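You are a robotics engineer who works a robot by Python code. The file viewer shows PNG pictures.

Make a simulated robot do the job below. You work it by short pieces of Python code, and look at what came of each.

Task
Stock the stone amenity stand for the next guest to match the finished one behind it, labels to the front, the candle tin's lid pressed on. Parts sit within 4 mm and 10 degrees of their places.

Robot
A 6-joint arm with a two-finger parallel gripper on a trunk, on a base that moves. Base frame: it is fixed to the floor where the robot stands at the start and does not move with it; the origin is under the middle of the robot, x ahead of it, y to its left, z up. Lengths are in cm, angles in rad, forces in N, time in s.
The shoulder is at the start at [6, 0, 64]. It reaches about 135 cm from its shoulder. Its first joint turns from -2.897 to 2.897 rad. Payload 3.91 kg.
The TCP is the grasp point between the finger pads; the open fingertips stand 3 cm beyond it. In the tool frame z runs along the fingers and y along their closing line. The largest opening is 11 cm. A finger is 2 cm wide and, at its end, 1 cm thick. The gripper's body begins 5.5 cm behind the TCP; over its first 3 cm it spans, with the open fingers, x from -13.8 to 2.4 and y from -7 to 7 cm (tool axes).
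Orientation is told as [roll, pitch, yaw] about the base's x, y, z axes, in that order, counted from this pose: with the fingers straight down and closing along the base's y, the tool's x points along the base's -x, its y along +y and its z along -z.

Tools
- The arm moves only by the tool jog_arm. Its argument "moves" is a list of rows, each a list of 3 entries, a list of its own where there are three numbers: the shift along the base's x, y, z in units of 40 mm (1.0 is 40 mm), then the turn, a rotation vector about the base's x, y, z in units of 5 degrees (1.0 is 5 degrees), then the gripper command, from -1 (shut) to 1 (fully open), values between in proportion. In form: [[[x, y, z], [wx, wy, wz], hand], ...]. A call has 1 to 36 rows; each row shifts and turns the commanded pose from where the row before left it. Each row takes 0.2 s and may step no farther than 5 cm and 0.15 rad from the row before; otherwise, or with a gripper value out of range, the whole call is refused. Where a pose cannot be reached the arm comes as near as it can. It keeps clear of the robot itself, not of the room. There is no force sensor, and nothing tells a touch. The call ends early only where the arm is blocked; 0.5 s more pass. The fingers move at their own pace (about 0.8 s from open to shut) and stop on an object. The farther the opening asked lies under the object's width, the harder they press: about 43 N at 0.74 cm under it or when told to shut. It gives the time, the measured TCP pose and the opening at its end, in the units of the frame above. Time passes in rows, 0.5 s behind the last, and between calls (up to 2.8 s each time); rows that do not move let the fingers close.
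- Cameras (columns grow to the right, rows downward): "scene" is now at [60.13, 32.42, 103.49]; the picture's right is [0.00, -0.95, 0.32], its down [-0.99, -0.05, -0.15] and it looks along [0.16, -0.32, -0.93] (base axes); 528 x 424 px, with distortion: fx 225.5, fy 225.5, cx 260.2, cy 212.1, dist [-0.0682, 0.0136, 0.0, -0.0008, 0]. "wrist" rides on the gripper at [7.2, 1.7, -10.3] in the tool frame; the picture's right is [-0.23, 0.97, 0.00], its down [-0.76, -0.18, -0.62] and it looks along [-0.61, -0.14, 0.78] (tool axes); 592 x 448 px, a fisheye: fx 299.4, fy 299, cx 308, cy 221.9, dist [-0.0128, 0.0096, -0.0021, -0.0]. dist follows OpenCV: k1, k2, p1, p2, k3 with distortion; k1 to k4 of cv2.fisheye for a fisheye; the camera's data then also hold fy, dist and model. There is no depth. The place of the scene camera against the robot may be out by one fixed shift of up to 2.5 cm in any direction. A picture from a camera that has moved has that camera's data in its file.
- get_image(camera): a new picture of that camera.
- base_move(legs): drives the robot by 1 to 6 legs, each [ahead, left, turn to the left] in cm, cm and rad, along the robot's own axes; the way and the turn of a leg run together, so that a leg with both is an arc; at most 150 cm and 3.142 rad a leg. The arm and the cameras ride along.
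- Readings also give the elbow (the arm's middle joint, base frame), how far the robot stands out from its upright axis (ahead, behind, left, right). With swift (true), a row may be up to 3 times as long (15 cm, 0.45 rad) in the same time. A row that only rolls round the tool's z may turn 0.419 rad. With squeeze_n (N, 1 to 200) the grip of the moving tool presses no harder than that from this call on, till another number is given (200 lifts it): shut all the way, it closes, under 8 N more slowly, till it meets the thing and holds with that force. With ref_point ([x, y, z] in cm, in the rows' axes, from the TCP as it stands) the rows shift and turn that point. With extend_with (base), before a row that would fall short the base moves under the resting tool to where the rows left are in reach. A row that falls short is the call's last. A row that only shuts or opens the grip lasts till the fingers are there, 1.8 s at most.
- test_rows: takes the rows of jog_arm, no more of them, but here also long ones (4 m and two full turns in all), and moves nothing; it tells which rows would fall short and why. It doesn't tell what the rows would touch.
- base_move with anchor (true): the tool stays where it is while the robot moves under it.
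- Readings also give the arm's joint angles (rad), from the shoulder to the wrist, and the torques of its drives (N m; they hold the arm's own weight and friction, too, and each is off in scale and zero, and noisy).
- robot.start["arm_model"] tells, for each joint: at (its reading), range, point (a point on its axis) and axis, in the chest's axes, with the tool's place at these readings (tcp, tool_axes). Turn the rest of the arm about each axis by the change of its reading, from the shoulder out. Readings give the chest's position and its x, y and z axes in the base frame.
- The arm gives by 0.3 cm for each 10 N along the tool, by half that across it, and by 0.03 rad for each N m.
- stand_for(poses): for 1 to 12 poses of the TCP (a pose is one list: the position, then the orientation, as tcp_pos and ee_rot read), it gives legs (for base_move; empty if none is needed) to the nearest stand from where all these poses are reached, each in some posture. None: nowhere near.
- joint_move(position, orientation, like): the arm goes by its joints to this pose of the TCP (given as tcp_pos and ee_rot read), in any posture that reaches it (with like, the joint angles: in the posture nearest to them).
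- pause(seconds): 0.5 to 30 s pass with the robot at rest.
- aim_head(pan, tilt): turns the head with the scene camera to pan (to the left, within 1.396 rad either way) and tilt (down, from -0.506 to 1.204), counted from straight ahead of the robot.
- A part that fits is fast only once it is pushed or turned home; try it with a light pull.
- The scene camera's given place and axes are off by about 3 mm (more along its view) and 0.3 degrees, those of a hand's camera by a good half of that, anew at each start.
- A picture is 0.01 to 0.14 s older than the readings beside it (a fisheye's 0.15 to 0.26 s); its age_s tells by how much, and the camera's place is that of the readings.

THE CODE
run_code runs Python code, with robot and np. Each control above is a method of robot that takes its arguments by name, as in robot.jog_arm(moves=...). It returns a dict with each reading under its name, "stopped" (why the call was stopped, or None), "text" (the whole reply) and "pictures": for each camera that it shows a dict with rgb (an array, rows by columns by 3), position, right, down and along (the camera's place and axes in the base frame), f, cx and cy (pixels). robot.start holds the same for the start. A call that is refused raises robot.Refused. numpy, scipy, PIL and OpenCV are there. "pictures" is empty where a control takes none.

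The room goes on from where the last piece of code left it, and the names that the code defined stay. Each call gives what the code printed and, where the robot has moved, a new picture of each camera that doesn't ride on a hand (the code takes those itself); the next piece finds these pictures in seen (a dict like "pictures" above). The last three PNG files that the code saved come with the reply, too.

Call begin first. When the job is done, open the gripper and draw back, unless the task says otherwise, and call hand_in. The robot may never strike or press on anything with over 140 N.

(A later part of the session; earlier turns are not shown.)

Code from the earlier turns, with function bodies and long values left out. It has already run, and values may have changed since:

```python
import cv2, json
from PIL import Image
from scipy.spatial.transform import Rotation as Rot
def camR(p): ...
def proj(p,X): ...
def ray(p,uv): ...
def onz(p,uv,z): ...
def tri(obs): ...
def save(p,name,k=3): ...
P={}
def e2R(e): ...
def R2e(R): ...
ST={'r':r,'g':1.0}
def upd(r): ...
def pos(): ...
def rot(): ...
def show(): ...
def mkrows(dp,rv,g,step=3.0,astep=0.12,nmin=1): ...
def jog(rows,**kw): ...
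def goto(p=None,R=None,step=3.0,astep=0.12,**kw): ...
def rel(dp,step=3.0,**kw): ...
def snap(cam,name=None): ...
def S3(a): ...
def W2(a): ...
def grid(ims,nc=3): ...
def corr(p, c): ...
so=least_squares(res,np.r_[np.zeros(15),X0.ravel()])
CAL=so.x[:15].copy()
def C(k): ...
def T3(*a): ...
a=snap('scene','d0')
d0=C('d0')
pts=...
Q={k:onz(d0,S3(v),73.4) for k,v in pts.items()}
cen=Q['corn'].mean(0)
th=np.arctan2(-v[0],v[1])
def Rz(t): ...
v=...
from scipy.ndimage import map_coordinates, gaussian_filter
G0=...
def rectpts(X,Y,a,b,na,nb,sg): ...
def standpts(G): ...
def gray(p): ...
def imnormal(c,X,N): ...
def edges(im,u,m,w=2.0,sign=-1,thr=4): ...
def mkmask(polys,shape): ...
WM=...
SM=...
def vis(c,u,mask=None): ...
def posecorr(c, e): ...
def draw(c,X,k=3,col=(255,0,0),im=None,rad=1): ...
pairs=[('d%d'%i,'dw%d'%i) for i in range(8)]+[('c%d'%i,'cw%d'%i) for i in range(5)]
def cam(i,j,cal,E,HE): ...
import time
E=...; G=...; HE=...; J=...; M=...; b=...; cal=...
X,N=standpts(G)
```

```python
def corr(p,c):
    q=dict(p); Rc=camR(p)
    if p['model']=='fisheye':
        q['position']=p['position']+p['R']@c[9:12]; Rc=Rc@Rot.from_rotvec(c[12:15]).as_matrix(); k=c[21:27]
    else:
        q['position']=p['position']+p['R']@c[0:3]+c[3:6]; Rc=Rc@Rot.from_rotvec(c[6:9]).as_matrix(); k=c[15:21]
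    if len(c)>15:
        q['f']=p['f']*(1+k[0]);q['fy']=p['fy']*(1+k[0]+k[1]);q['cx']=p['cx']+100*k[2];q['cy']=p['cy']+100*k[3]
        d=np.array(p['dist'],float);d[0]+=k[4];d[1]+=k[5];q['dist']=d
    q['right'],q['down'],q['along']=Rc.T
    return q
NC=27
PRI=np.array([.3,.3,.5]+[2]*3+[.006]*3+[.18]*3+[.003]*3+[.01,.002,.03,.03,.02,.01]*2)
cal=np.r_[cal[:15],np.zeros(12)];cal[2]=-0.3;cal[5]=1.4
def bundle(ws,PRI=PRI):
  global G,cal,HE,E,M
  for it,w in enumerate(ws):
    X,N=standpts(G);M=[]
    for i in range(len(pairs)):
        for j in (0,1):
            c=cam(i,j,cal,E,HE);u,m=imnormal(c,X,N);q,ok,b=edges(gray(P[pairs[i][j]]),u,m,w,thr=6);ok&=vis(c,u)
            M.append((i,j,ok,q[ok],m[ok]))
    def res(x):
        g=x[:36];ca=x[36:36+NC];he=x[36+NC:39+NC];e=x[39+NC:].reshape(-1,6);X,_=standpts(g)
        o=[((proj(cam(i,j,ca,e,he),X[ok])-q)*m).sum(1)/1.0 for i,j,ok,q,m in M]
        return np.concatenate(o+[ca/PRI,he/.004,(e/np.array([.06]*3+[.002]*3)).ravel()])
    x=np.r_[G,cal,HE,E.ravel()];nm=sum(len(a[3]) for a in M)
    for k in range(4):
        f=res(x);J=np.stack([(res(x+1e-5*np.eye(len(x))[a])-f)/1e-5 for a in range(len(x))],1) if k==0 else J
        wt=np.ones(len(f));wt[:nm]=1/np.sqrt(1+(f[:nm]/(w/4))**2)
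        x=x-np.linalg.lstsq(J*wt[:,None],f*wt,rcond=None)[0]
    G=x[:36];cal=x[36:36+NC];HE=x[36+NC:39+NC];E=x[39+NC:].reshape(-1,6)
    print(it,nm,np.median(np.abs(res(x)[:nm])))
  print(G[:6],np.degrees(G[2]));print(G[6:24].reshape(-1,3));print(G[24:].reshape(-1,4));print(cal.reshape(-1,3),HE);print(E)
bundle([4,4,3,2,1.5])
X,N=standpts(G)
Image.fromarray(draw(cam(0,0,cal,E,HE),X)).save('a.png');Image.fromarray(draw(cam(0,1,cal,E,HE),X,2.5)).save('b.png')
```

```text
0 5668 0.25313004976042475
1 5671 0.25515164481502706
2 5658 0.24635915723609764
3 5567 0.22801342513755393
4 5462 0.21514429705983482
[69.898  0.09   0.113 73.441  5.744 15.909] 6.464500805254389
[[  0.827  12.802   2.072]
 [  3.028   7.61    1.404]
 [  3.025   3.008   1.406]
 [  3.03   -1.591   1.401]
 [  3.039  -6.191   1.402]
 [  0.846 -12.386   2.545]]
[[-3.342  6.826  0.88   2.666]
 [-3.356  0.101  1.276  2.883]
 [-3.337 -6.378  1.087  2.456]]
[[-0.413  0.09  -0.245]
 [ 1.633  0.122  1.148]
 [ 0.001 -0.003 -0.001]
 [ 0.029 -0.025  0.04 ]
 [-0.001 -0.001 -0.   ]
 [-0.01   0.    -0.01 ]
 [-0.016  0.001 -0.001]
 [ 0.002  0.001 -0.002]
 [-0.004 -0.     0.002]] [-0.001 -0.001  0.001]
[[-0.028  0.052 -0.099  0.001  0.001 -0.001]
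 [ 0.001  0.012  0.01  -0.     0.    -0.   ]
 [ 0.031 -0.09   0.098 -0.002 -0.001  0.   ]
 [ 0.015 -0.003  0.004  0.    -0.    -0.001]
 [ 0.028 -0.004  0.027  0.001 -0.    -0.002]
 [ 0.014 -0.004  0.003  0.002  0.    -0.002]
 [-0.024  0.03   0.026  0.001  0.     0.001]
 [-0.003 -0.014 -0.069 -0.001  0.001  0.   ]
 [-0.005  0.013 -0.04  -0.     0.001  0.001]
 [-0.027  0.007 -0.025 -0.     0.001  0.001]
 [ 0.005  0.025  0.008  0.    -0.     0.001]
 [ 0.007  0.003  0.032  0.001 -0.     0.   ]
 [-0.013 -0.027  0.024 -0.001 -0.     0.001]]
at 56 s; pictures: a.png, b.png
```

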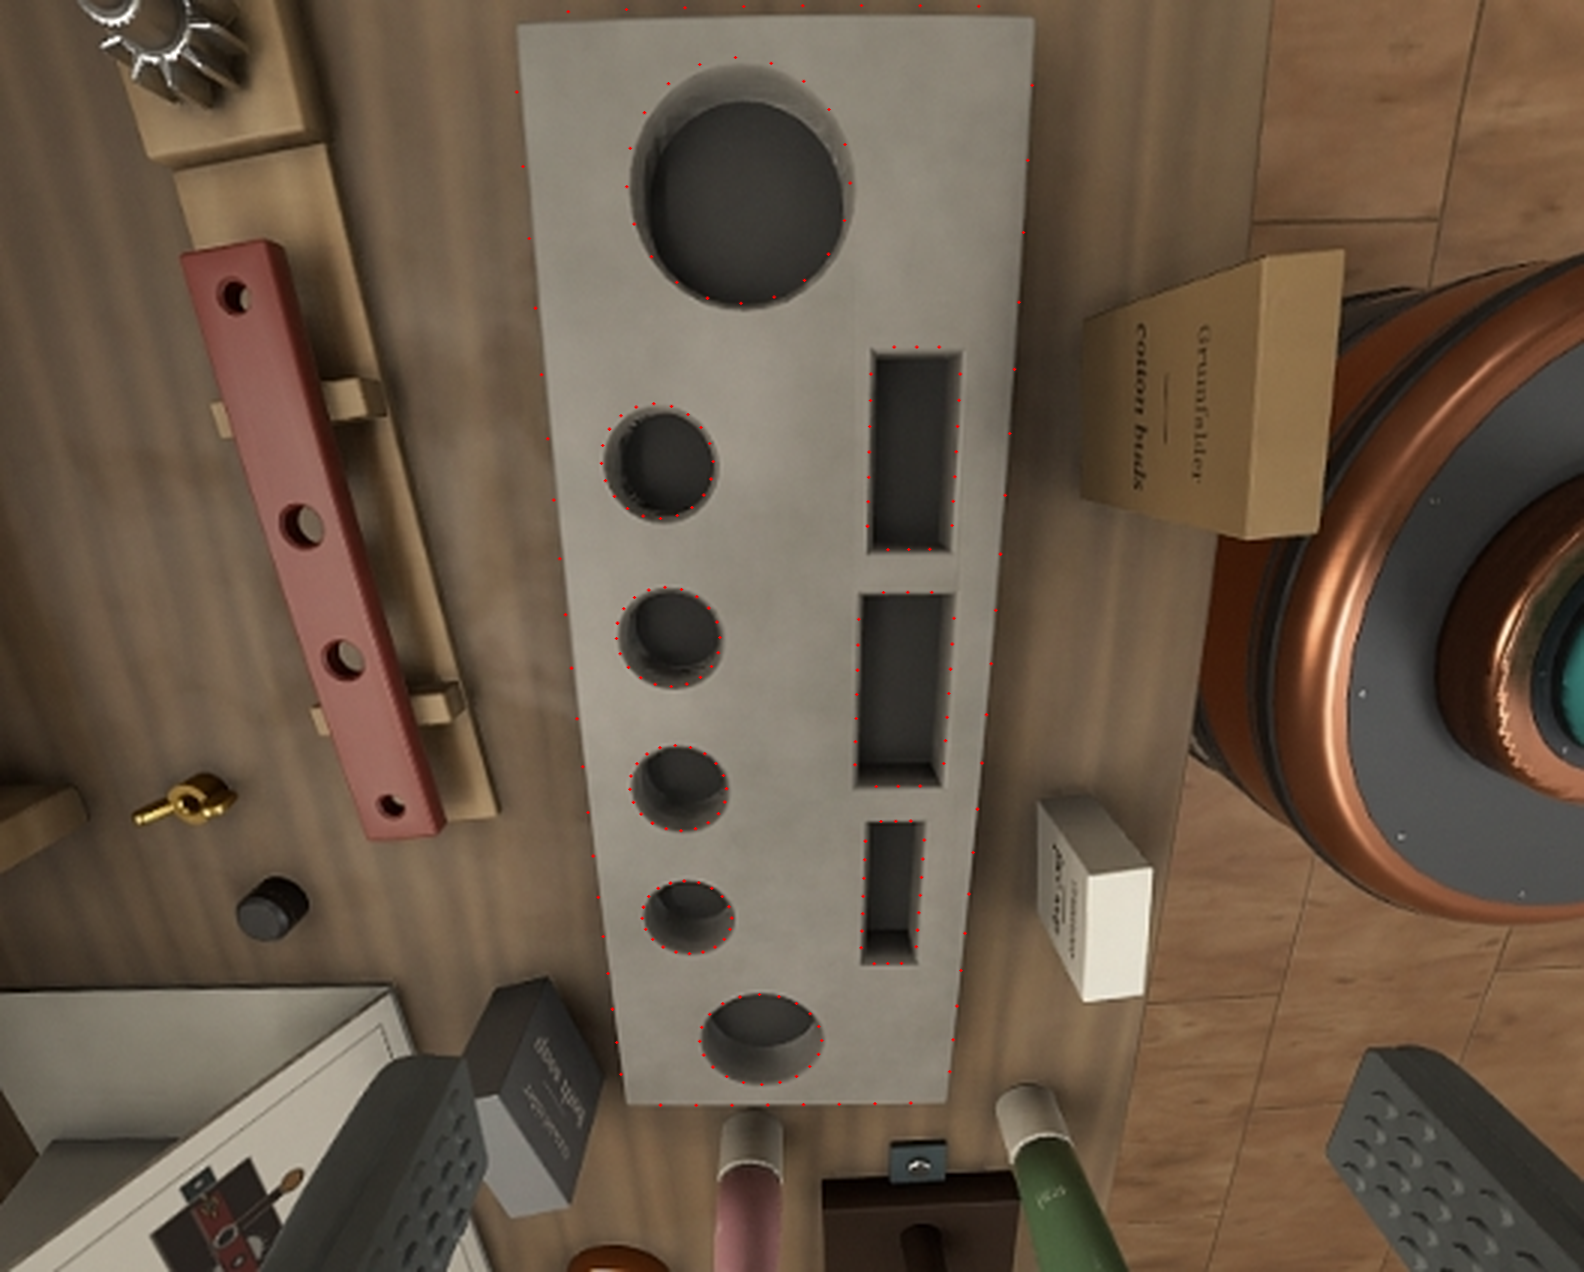

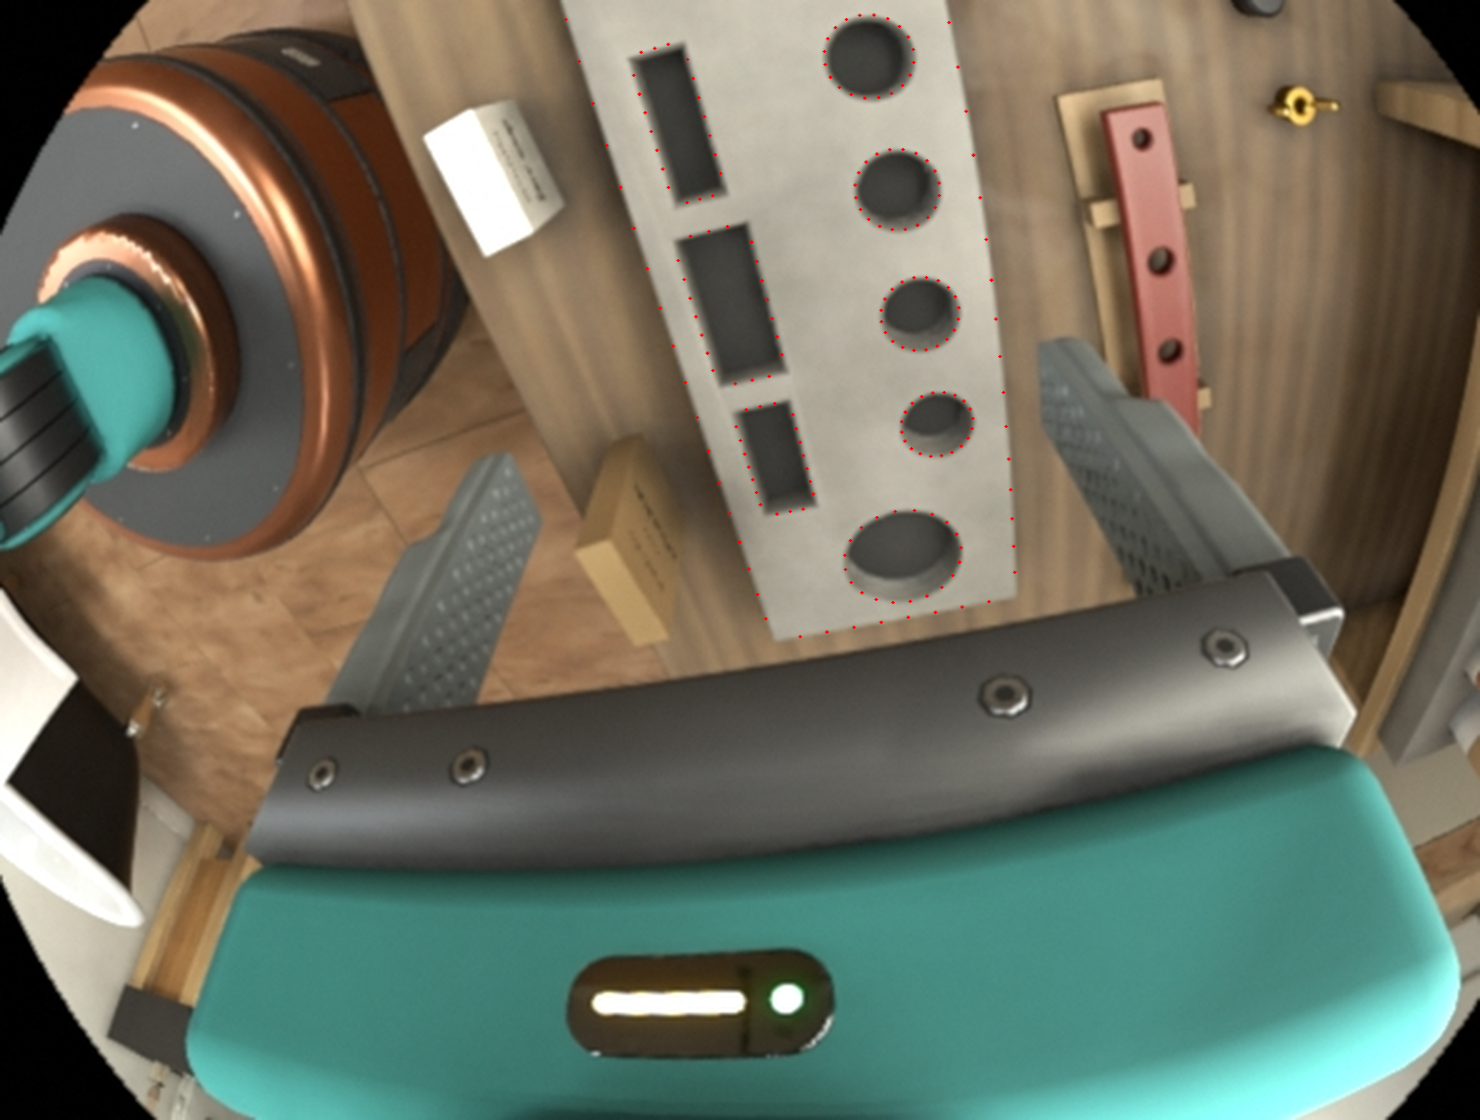

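```python
X,N=standpts(G)
for i in range(len(pairs)):
    o=[]
    for j in (0,1):
        c=cam(i,j,cal,E,HE);u,m=imnormal(c,X,N);q,ok,b=edges(gray(P[pairs[i][j]]),u,m,3,thr=6);ok&=vis(c,u)
        e=((u-q)*m).sum(1)[ok];o.append((ok.sum(),round(np.median(np.abs(e)),2),round(np.percentile(np.abs(e),80),2),P[pairs[i][j]]['age_s']))
    p=P[pairs[i][1]]
    print(pairs[i],o,p['R'].T@(p['position']-p['tcp']), P[pairs[i][0]]['R'].T@(P[pairs[i][0]]['position']-p['tcp']))
goto([68,3,98],e2R([0,0,-1.47]))
goto([68,1,88],e2R([0,0,-1.47]));show()
ps=[]
for i in range(3):
    ps.append(snap('scene'));print(ps[-1]['position'],ps[-1]['along'],ps[-1]['age_s'])
    r=upd(robot.pause(seconds=0.5));show()
for p in ps[1:]:
    print(cv2.phaseCorrelate(gray(ps[0])[:128,150:380],gray(p)[:128,150:380]))
```

```text
('d0', 'dw0') [(np.int64(227), np.float64(0.46), np.float64(1.04), 0.048), (np.int64(202), np.float64(0.39), np.float64(0.69), 0.2)] [  7.45    1.733 -10.275] [-7.432  0.    -1.175]
('d1', 'dw1') [(np.int64(236), np.float64(0.22), np.float64(0.42), 0.044), (np.int64(75), np.float64(1.41), np.float64(1.98), 0.196)] [  7.276   1.695 -10.198] [-7.544  0.083 -1.263]
('d2', 'dw2') [(np.int64(215), np.float64(0.34), np.float64(0.7), 0.021), (np.int64(214), np.float64(0.44), np.float64(0.67), 0.207)] [  7.428   1.569 -10.275] [-7.469 -0.069 -1.215]
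('d3', 'dw3') [(np.int64(234), np.float64(0.18), np.float64(0.34), 0.03), (np.int64(204), np.float64(0.96), np.float64(1.99), 0.216)] [  7.408   1.84  -10.376] [-7.491  0.044 -1.32 ]
('d4', 'dw4') [(np.int64(235), np.float64(0.18), np.float64(0.5), 0.04), (np.int64(152), np.float64(1.67), np.float64(2.78), 0.192)] [  7.287   1.798 -10.306] [-7.483 -0.021 -1.242]
('d5', 'dw5') [(np.int64(236), np.float64(0.17), np.float64(0.45), 0.032), (np.int64(230), np.float64(0.74), np.float64(1.4), 0.217)] [  7.297   1.852 -10.308] [-7.46   0.022 -1.235]
('d6', 'dw6') [(np.int64(211), np.float64(0.24), np.float64(0.48), 0.041), (np.int64(214), np.float64(0.17), np.float64(0.34), 0.192)] [  7.102   1.744 -10.308] [-7.488  0.08  -1.26 ]
('d7', 'dw7') [(np.int64(236), np.float64(0.24), np.float64(0.47), 0.036), (np.int64(191), np.float64(0.22), np.float64(0.4), 0.221)] [  7.15    1.683 -10.41 ] [-7.494 -0.017 -1.288]
('c0', 'cw0') [(np.int64(236), np.float64(0.14), np.float64(0.28), 0.047), (np.int64(229), np.float64(0.2), np.float64(0.46), 0.199)] [  7.2     1.79  -10.302] [-11.08   -0.021  -1.39 ]
('c1', 'cw1') [(np.int64(235), np.float64(0.17), np.float64(0.26), 0.039), (np.int64(234), np.float64(0.21), np.float64(0.43), 0.191)] [  7.486   1.697 -10.268] [-10.979  -0.089  -1.404]
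('c2', 'cw2') [(np.int64(235), np.float64(0.12), np.float64(0.21), 0.031), (np.int64(187), np.float64(0.23), np.float64(0.49), 0.217)] [  7.426   1.583 -10.3  ] [-11.046  -0.03   -1.476]
('c3', 'cw3') [(np.int64(236), np.float64(0.13), np.float64(0.26), 0.04), (np.int64(236), np.float64(0.19), np.float64(0.39), 0.192)] [  7.022   1.598 -10.299] [-11.083  -0.166  -1.508]
('c4', 'cw4') [(np.int64(236), np.float64(0.07), np.float64(0.17), 0.032), (np.int64(233), np.float64(0.17), np.float64(0.31), 0.218)] [  7.174   1.898 -10.291] [-10.952   0.033  -1.532]
t 63.3 tcp [67.87, 1.1, 87.87] rot [-0.003, 0.003, -1.468] w 11.0 q [-0.017, 0.068, 0.0, 1.848, 0.0, 1.227, 1.485] elbow [14.87, 0.38, 122.74]
[68.74 -6.3  89.16] [-0.035  0.295 -0.955] 0.04
t 63.8 tcp [67.86, 1.1, 87.92] rot [-0.003, 0.001, -1.468] w 11.0 q [-0.019, 0.068, 0.0, 1.848, 0.0, 1.227, 1.487] elbow [14.87, 0.38, 122.74]
[68.73 -6.29 89.21] [-0.034  0.294 -0.955] 0.048
t 64.3 tcp [67.86, 1.1, 87.92] rot [-0.003, 0.001, -1.468] w 11.0 q [-0.019, 0.068, 0.0, 1.847, 0.0, 1.227, 1.487] elbow [14.87, 0.38, 122.74]
[68.73 -6.29 89.22] [-0.034  0.294 -0.955] 0.022
t 64.8 tcp [67.96, 1.24, 88.02] rot [-0.003, 0.001, -1.468] w 11.0 q [-0.019, 0.068, 0.0, 1.847, 0.0, 1.227, 1.487] elbow [14.87, 0.38, 122.74]
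((0.07873901787539239, 0.4444279785869085), 0.9885313179627017)
((0.08277406269918686, 0.4812163814467212), 0.9976021974257637)
at 65 s; pictures: scene
```

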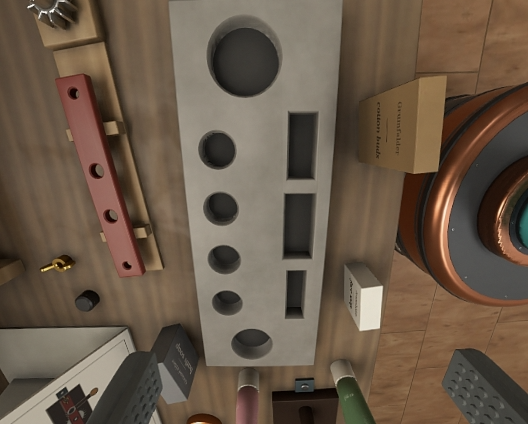

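```python
def look(name,wait=1.0):
    if wait: upd(robot.pause(seconds=wait))
    a=snap('scene',name); b=snap('wrist',name+'w'); a['w']=b['w']=ST['r']['grip_width']; return a,b
vs=[([68,1,88],[0,0,-1.47]),([68,-7,86],[0,0,-1.47]),([68,6,91],[0,0,-1.47]),([64,0,90],[0,0,-0.7]),([62,0,88],[0,0,0.1]),([63,-2,90],[0,-0.3,0.1]),([66,-2,90],[0,0,0.9]),([68,-6,88],[0,0,1.67]),([68,2,92],[0,0,1.67]),([66,-4,92],[0.3,0,1.67]),([72,-2,92],[0,0,2.6]),([68,0,94],[0,0,0]),([72,0,92],[0,0,-2.5]),([69,-2,90],[0,0.25,-1.47])]
for i,(pp,e) in enumerate(vs):
    goto(pp,e2R(e)); a,b=look('e%d'%i)
    print(i,pos(),b['R'].T@(b['position']-b['tcp']),Rot.from_matrix(b['R'].T@camR(b)).as_rotvec(),camR(b).T@(a['position']-b['position']),Rot.from_matrix(camR(b).T@camR(a)).as_rotvec())
```

```text
0 [68.1   0.77 87.96] [  7.422   1.598 -10.277] [-0.48  -0.604  1.722] [ 1.78   5.926 16.317] [ 0.061 -1.365  2.577]
1 [67.76 -6.94 85.94] [  7.31    1.759 -10.362] [-0.479 -0.6    1.724] [ 1.697  5.961 16.284] [ 0.06  -1.364  2.578]
2 [68.01  6.11 91.2 ] [  7.271   1.744 -10.312] [-0.477 -0.602  1.724] [ 1.745  5.966 16.278] [ 0.062 -1.363  2.577]
3 [64.3  -0.25 89.9 ] [  7.422   1.784 -10.299] [-0.477 -0.603  1.723] [ 1.667  6.01  16.316] [ 0.062 -1.363  2.577]
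4 [61.97  0.06 88.1 ] [  7.318   1.844 -10.33 ] [-0.479 -0.602  1.726] [ 1.634  5.905 16.306] [ 0.061 -1.361  2.577]
5 [62.97 -1.88 89.95] [  7.374   1.789 -10.209] [-0.479 -0.601  1.724] [ 1.632  6.044 16.295] [ 0.061 -1.363  2.576]
6 [65.8  -2.28 89.99] [  7.084   1.886 -10.472] [-0.479 -0.604  1.724] [ 1.597  5.854 16.355] [ 0.063 -1.363  2.577]
7 [68.04 -5.91 88.15] [  7.087   1.628 -10.217] [-0.479 -0.604  1.723] [ 1.656  5.848 16.193] [ 0.06  -1.366  2.577]
8 [68.06  2.33 91.95] [  7.198   1.745 -10.424] [-0.479 -0.602  1.725] [ 1.637  5.819 16.278] [ 0.061 -1.362  2.577]
9 [65.97 -4.06 92.01] [  7.116   1.544 -10.241] [-0.479 -0.602  1.72 ] [ 1.666  5.77  16.075] [ 0.061 -1.366  2.578]
10 [72.08 -2.19 91.73] [  7.105   1.695 -10.466] [-0.481 -0.602  1.722] [ 1.59   5.804 16.186] [ 0.06  -1.364  2.577]
11 [67.69  0.07 94.23] [  7.171   1.756 -10.194] [-0.478 -0.601  1.724] [ 1.614  5.985 16.227] [ 0.062 -1.364  2.578]
12 [72.33  0.07 91.91] [  7.372   1.504 -10.23 ] [-0.479 -0.604  1.723] [ 1.881  5.969 16.283] [ 0.063 -1.363  2.576]
13 [68.93 -1.94 89.91] [  7.242   1.755 -10.341] [-0.48  -0.603  1.721] [ 1.673  5.977 16.325] [ 0.062 -1.365  2.577]
at 107 s; pictures: scene
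```

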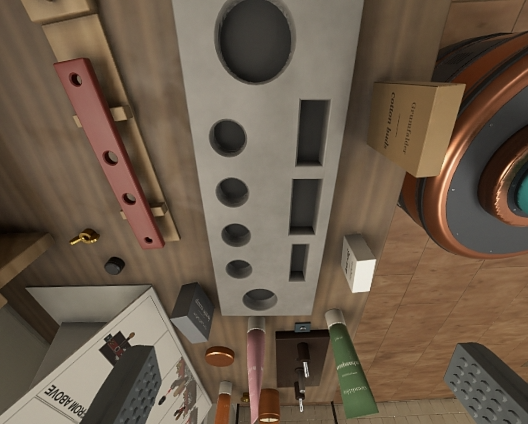

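```python
keys=['e%d'%i for i in range(len(vs))]
NOM={}
for suf in ('','w'):
    A=np.vstack([np.hstack([P[k+suf]['R'],np.eye(3)]) for k in keys]); b=np.concatenate([P[k+suf]['position']-P[k+suf]['tcp'] for k in keys])
    A2=np.vstack([A,np.array([[0,0,0,0,0,.3]])]);b2=np.r_[b,0]
    x=np.linalg.lstsq(A2,b2,rcond=None)[0]; Rm=Rot.from_matrix([P[k+suf]['R'].T@camR(P[k+suf]) for k in keys]).mean().as_matrix()
    NOM[suf]=(x[:3],x[3:],Rm); print(suf,x,(A@x-b).std())
def hand(name):
    a,b=P[name],P[name+'w']
    Rs=[a['R'],camR(b)@NOM['w'][2].T]; same=np.linalg.norm(Rot.from_matrix(a['R'].T@camR(a)@NOM[''][2].T).as_rotvec())<0.012
    if same: Rs.append(camR(a)@NOM[''][2].T)
    R=Rot.from_matrix(Rs).mean().as_matrix()
    ps=[a['tcp'],b['position']-R@NOM['w'][0]-NOM['w'][1]]
    if same: ps.append(a['position']-R@NOM[''][0]-NOM[''][1])
    return np.mean(ps,0),R
def mkcam(p,t,R,K):
    # K: scene pos(3), rot(3), intr(6), wrist pos(3), rot(3), intr(6)
    suf='w' if p['model']=='fisheye' else ''; k=K[12:] if suf else K[:12]
    q=dict(p);q['tcp']=t;q['R']=R;q['position']=t+R@(NOM[suf][0]+k[:3])
    q['right'],q['down'],q['along']=(R@NOM[suf][2]@Rot.from_rotvec(k[3:6]).as_matrix()).T
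    k=k[6:]
    q['f']=p['f']*(1+k[0]);q['fy']=p['fy']*(1+k[0]+k[1]);q['cx']=p['cx']+100*k[2];q['cy']=p['cy']+100*k[3]
    d=np.array(p['dist'],float);d[0]+=k[4];d[1]+=k[5];q['dist']=d
    return q
def pert(h,e): return h[0]+e[:3],Rot.from_rotvec(e[3:]).as_matrix()@h[1]
H={k:hand(k) for k in keys}
K=np.zeros(24);K[:3]=[-0.4,0.1,-0.25]-np.array([0,0,0]);print(NOM[''][1])
K[2]=-1.15-0.25-NOM[''][1][2]
E=np.zeros((len(keys),6))
KP=np.array([2,2,2]+[.01]*3+[.003,.001,.005,.005,.005,.002]+[.2]*3+[.004]*3+[.003,.001,.005,.005,.005,.002])
def bundle2(ws):
  global G,K,E
  for it,w in enumerate(ws):
    X,N=standpts(G);M=[]
    for i,k in enumerate(keys):
        for suf in ('','w'):
            c=mkcam(P[k+suf],*pert(H[k],E[i]),K);u,m=imnormal(c,X,N);q,ok,b=edges(gray(P[k+suf]),u,m,w,thr=6);ok&=vis(c,u)
            M.append((i,k+suf,ok,q[ok],m[ok]))
    def res(x):
        g=x[:36];ka=x[36:60];e=x[60:].reshape(-1,6);X,_=standpts(g)
        o=[((proj(mkcam(P[k],*pert(H[keys[i]],e[i]),ka),X[ok])-q)*m).sum(1)/0.8 for i,k,ok,q,m in M]
        return np.concatenate(o+[ka/KP,(e/np.array([.05]*3+[.0015]*3)).ravel()])
    x=np.r_[G,K,E.ravel()];nm=sum(len(a[3]) for a in M)
    for k in range(4):
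        f=res(x);J=np.stack([(res(x+1e-5*np.eye(len(x))[a])-f)/1e-5 for a in range(len(x))],1) if k==0 else J
        wt=np.ones(len(f));wt[:nm]=1/np.sqrt(1+(f[:nm]/(w/4))**2)
        x=x-np.linalg.lstsq(J*wt[:,None],f*wt,rcond=None)[0]
    G=x[:36];K=x[36:60];E=x[60:].reshape(-1,6)
    f=res(x);print(it,nm,np.median(np.abs(f[:nm]))*.8)
  print(G[:6],np.degrees(G[2]));print(G[6:24].reshape(-1,3));print(G[24:].reshape(-1,4));print(K.reshape(-1,6));print(E)
  o=0
  for a in M: print(a[1],round(np.median(np.abs(f[o:o+len(a[3])]))*.8,2),end='; ');o+=len(a[3])
bundle2([5,4,3,2,1.5,1.5])
X,N=standpts(G)
Image.fromarray(draw(mkcam(P['e0'],*pert(H['e0'],E[0]),K),X)).save('a.png');Image.fromarray(draw(mkcam(P['e1w'],*pert(H['e1'],E[1]),K),X,2.5)).save('b.png')
```

```text
[-7.508  0.002 -1.471  0.024  0.026 -0.192] 0.05780796521063375
w [  7.239   1.7   -10.637  -0.018   0.121  -0.325] 0.07570940280996816
[ 0.024  0.026 -0.192]
0 3523 0.2275847511821806
1 3476 0.1887332547561333
2 3388 0.17191372167347851
3 3306 0.15975556025281146
4 3246 0.15113319831954622
5 3232 0.14717432857415935
[69.929 -0.117  0.113 73.86   5.737 15.87 ] 6.472811174678482
[[  0.819  12.752   2.053]
 [  3.015   7.571   1.384]
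 [  3.015   2.978   1.389]
 [  3.015  -1.611   1.388]
 [  3.019  -6.195   1.39 ]
 [  0.833 -12.373   2.532]]
[[-3.329  6.777  0.869  2.656]
 [-3.334  0.089  1.264  2.872]
 [-3.32  -6.368  1.073  2.431]]
[[-0.705 -0.161 -1.805 -0.01  -0.001  0.007]
 [ 0.    -0.     0.001 -0.001  0.001  0.   ]
 [ 0.049  0.013  0.08  -0.004 -0.001 -0.001]
 [ 0.    -0.     0.001 -0.002 -0.     0.   ]]
[[-0.009  0.014 -0.023  0.     0.     0.   ]
 [-0.006  0.009 -0.011  0.     0.    -0.   ]
 [ 0.015  0.001  0.005 -0.    -0.     0.001]
 [-0.018  0.004 -0.011 -0.     0.     0.   ]
 [ 0.002  0.014 -0.018  0.001  0.     0.   ]
 [ 0.02   0.002  0.019 -0.    -0.     0.   ]
 [ 0.019  0.051 -0.019  0.001 -0.    -0.   ]
 [ 0.007  0.013  0.019 -0.    -0.    -0.   ]
 [-0.004 -0.028  0.002 -0.001  0.    -0.   ]
 [-0.001 -0.057  0.02  -0.001 -0.    -0.   ]
 [ 0.018  0.017  0.035  0.001  0.    -0.   ]
 [-0.009  0.003 -0.017  0.     0.    -0.   ]
 [-0.014 -0.021  0.012 -0.     0.001 -0.   ]
 [-0.02  -0.022 -0.013 -0.     0.     0.   ]]
e0 0.82; e0w 0.14; e1 0.68; e1w 0.18; e2 0.75; e2w 0.16; e3 0.41; e3w 0.12; e4 0.57; e4w 0.12; e5 0.47; e5w 0.11; e6 0.7; e6w 0.11; e7 0.95; e7w 0.13; e8 0.5; e8w 0.11; e9 1.01; e9w 0.14; e10 0.75; e10w 0.22; e11 0.51; e11w 0.1; e12 0.92; e12w 0.17; e13 0.58; e13w 0.13;
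at 107 s; pictures: a.png, b.png
```

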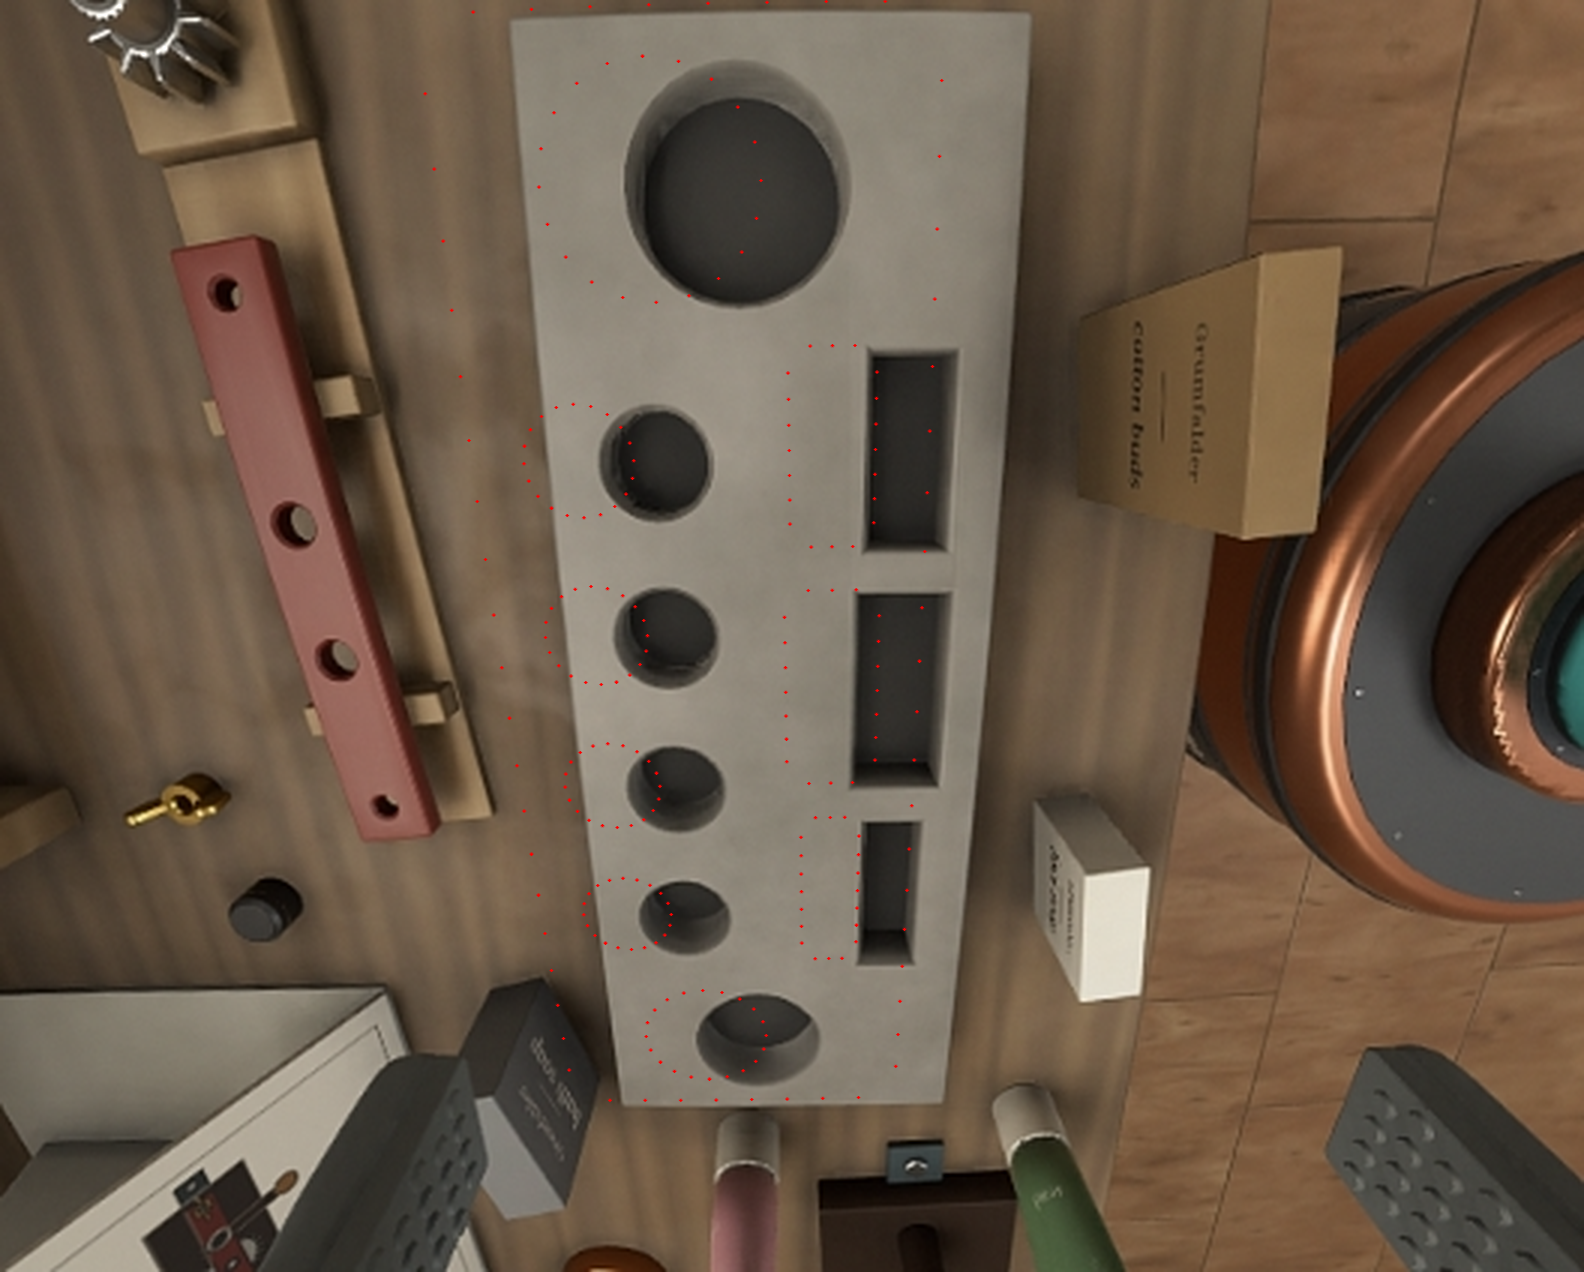

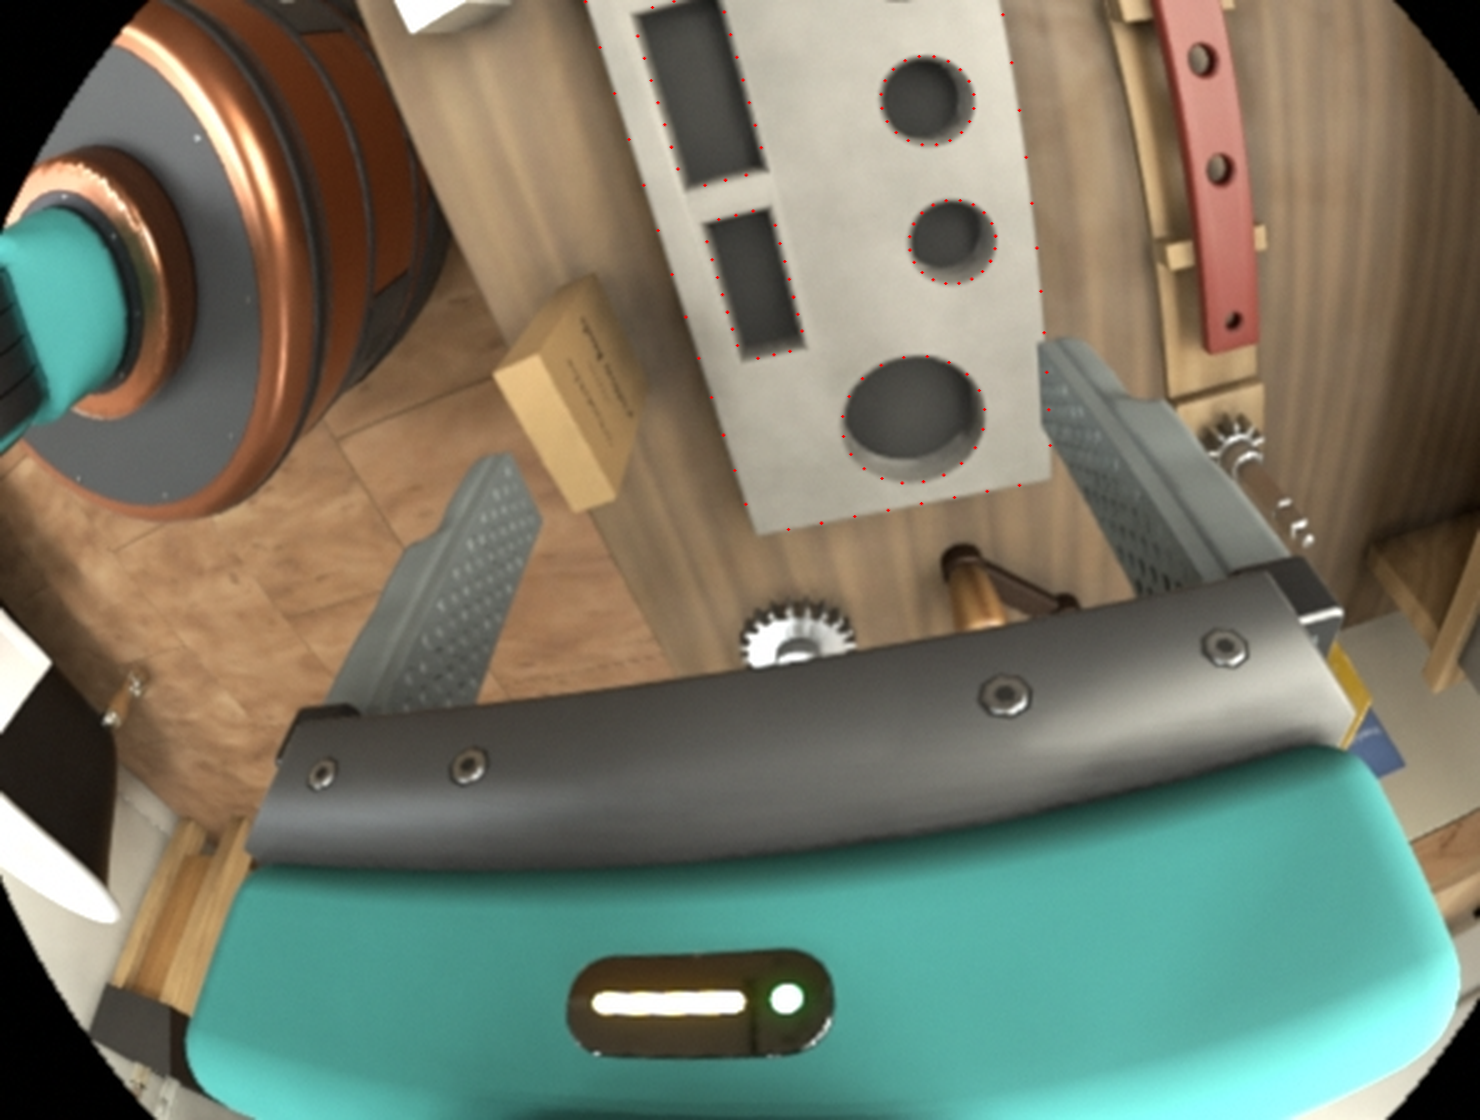

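```python
NOM['w']=(np.array([7.239,1.7,-10.31]),np.array([-0.018,0.121,0.0]),NOM['w'][2])
NOM['']=(np.array([-7.508,0.002,-1.28]),np.array([0.024,0.026,0.0]),NOM[''][2])
H={k:hand(k) for k in keys}
_mk=mkcam
def mkcam(p,t,R,K):
    q=_mk(p,t,R,K[:24])
    if p['model']!='fisheye': q['position']=q['position']+K[24:27]
    return q
def boxpts(lo,hi): return np.array([[x,y,z] for x in (lo[0],hi[0]) for y in (lo[1],hi[1]) for z in (lo[2],hi[2])])
def fingermask(c,w=11,pad=0.15):
    m=WM0.copy() if c['model']=='fisheye' else np.ones(c['rgb'].shape[:2],np.uint8)
    for s in (1,-1):
        for lo,hi in [((-1-pad,w/2-pad,1),(1+pad,w/2+1+pad,3+pad)),((-1-pad,w/2-pad,-5.5 if c['model']=='fisheye' else -0.6),(1+pad,w/2+1.6+pad,1.2))]:
            q=boxpts(lo,hi)*[1,s,1]@c['R'].T+c['tcp']
            ed=np.vstack([q[a]+(q[b]-q[a])*np.linspace(0,1,6)[:,None] for a in range(8) for b in range(a)])
            z=(ed-c['position'])@c['along']; ed=ed[z>0.3*np.linalg.norm(ed-c['position'],axis=1)]
            if len(ed)>2: cv2.fillConvexPoly(m,cv2.convexHull(np.int32(proj(c,ed))),0)
    return m
WM0=mkmask([np.array([(0,720),(290,700),(495,690),(1120,585),(1290,550),(1480,560),(1480,1120),(0,1120)])/2.5],(448,592))
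K=np.zeros(27);K[:3]=[-0.41,0.09,-0.25];K[24:]=[1.63,0.12,1.15];G[3]=73.55
E=np.zeros((len(keys),6))
KP=np.array([.4,.4,.4]+[.01]*3+[.003,.001,.005,.005,.005,.002]+[.15]*3+[.004]*3+[.003,.001,.005,.005,.005,.002]+[2,2,2])
def bundle2(ws):
  global G,K,E
  for it,w in enumerate(ws):
    X,N=standpts(G);M=[]
    for i,k in enumerate(keys):
        for suf in ('','w'):
            c=mkcam(P[k+suf],*pert(H[k],E[i]),K);u,m=imnormal(c,X,N);q,ok,b=edges(gray(P[k+suf]),u,m,w,thr=6);ok&=vis(c,u,fingermask(c))
            M.append((i,k+suf,ok,q[ok],m[ok]))
    def res(x):
        g=x[:36];ka=x[36:63];e=x[63:].reshape(-1,6);X,_=standpts(g)
        o=[((proj(mkcam(P[k],*pert(H[keys[i]],e[i]),ka),X[ok])-q)*m).sum(1)/0.8 for i,k,ok,q,m in M]
        return np.concatenate(o+[ka/KP,(e/np.array([.05]*3+[.0015]*3)).ravel()])
    x=np.r_[G,K,E.ravel()];nm=sum(len(a[3]) for a in M)
    for k in range(4):
        f=res(x);J=np.stack([(res(x+1e-5*np.eye(len(x))[a])-f)/1e-5 for a in range(len(x))],1) if k==0 else J
        wt=np.ones(len(f));wt[:nm]=1/np.sqrt(1+(f[:nm]/(w/4))**2)
        x=x-np.linalg.lstsq(J*wt[:,None],f*wt,rcond=None)[0]
    G=x[:36];K=x[36:63];E=x[63:].reshape(-1,6)
    f=res(x);print(it,nm,np.median(np.abs(f[:nm]))*.8)
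  print(G[:6],np.degrees(G[2]));print(G[6:24].reshape(-1,3));print(G[24:].reshape(-1,4));print(K.reshape(-1,3));print(E.std(0))
  o=0
  for a in M: print(a[1],round(np.median(np.abs(f[o:o+len(a[3])]))*.8,2),end='; ');o+=len(a[3])
bundle2([5,4,3,2,1.5,1.5])
X,N=standpts(G)
def fingpts(c,w=11):
    return np.array([[x,s*y,z] for s in (1,-1) for x in (-1,1) for y in (w/2,w/2+1) for z in (3,2,1,0)])@c['R'].T+c['tcp']
c=mkcam(P['e0'],*pert(H['e0'],E[0]),K);Image.fromarray(draw(c,fingpts(c),im=draw(c,X),col=(0,255,0),rad=2)).save('a.png')
c=mkcam(P['e1w'],*pert(H['e1'],E[1]),K);Image.fromarray(draw(c,fingpts(c),2.5,im=draw(c,X,2.5),col=(0,255,0),rad=2)).save('b.png')
```

```text
0 6075 0.1734654632962292
1 6074 0.17483245863891944
2 6079 0.17417342191959442
3 6076 0.17046302694814547
4 6062 0.16721967456436826
5 6063 0.16658838663968203
[69.935 -0.14   0.113 73.578  5.736 15.891] 6.446870877207472
[[  0.812  12.793   2.075]
 [  3.015   7.601   1.405]
 [  3.017   3.007   1.407]
 [  3.02   -1.592   1.406]
 [  3.02   -6.189   1.411]
 [  0.83  -12.381   2.555]]
[[-3.34   6.814  0.877  2.67 ]
 [-3.345  0.096  1.276  2.883]
 [-3.332 -6.369  1.086  2.445]]
[[-0.417  0.043 -0.602]
 [-0.002 -0.003 -0.001]
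 [-0.001 -0.    -0.004]
 [-0.     0.    -0.001]
 [ 0.02   0.009 -0.007]
 [-0.003 -0.002 -0.001]
 [-0.001 -0.     0.001]
 [-0.001 -0.     0.   ]
 [ 1.689 -0.081  1.103]]
[0.012 0.028 0.018 0.    0.    0.   ]
e0 0.19; e0w 0.15; e1 0.22; e1w 0.13; e2 0.15; e2w 0.2; e3 0.15; e3w 0.15; e4 0.18; e4w 0.17; e5 0.13; e5w 0.16; e6 0.12; e6w 0.16; e7 0.2; e7w 0.19; e8 0.13; e8w 0.18; e9 0.18; e9w 0.21; e10 0.16; e10w 0.25; e11 0.17; e11w 0.13; e12 0.16; e12w 0.2; e13 0.16; e13w 0.17;
at 107 s; pictures: a.png, b.png
```

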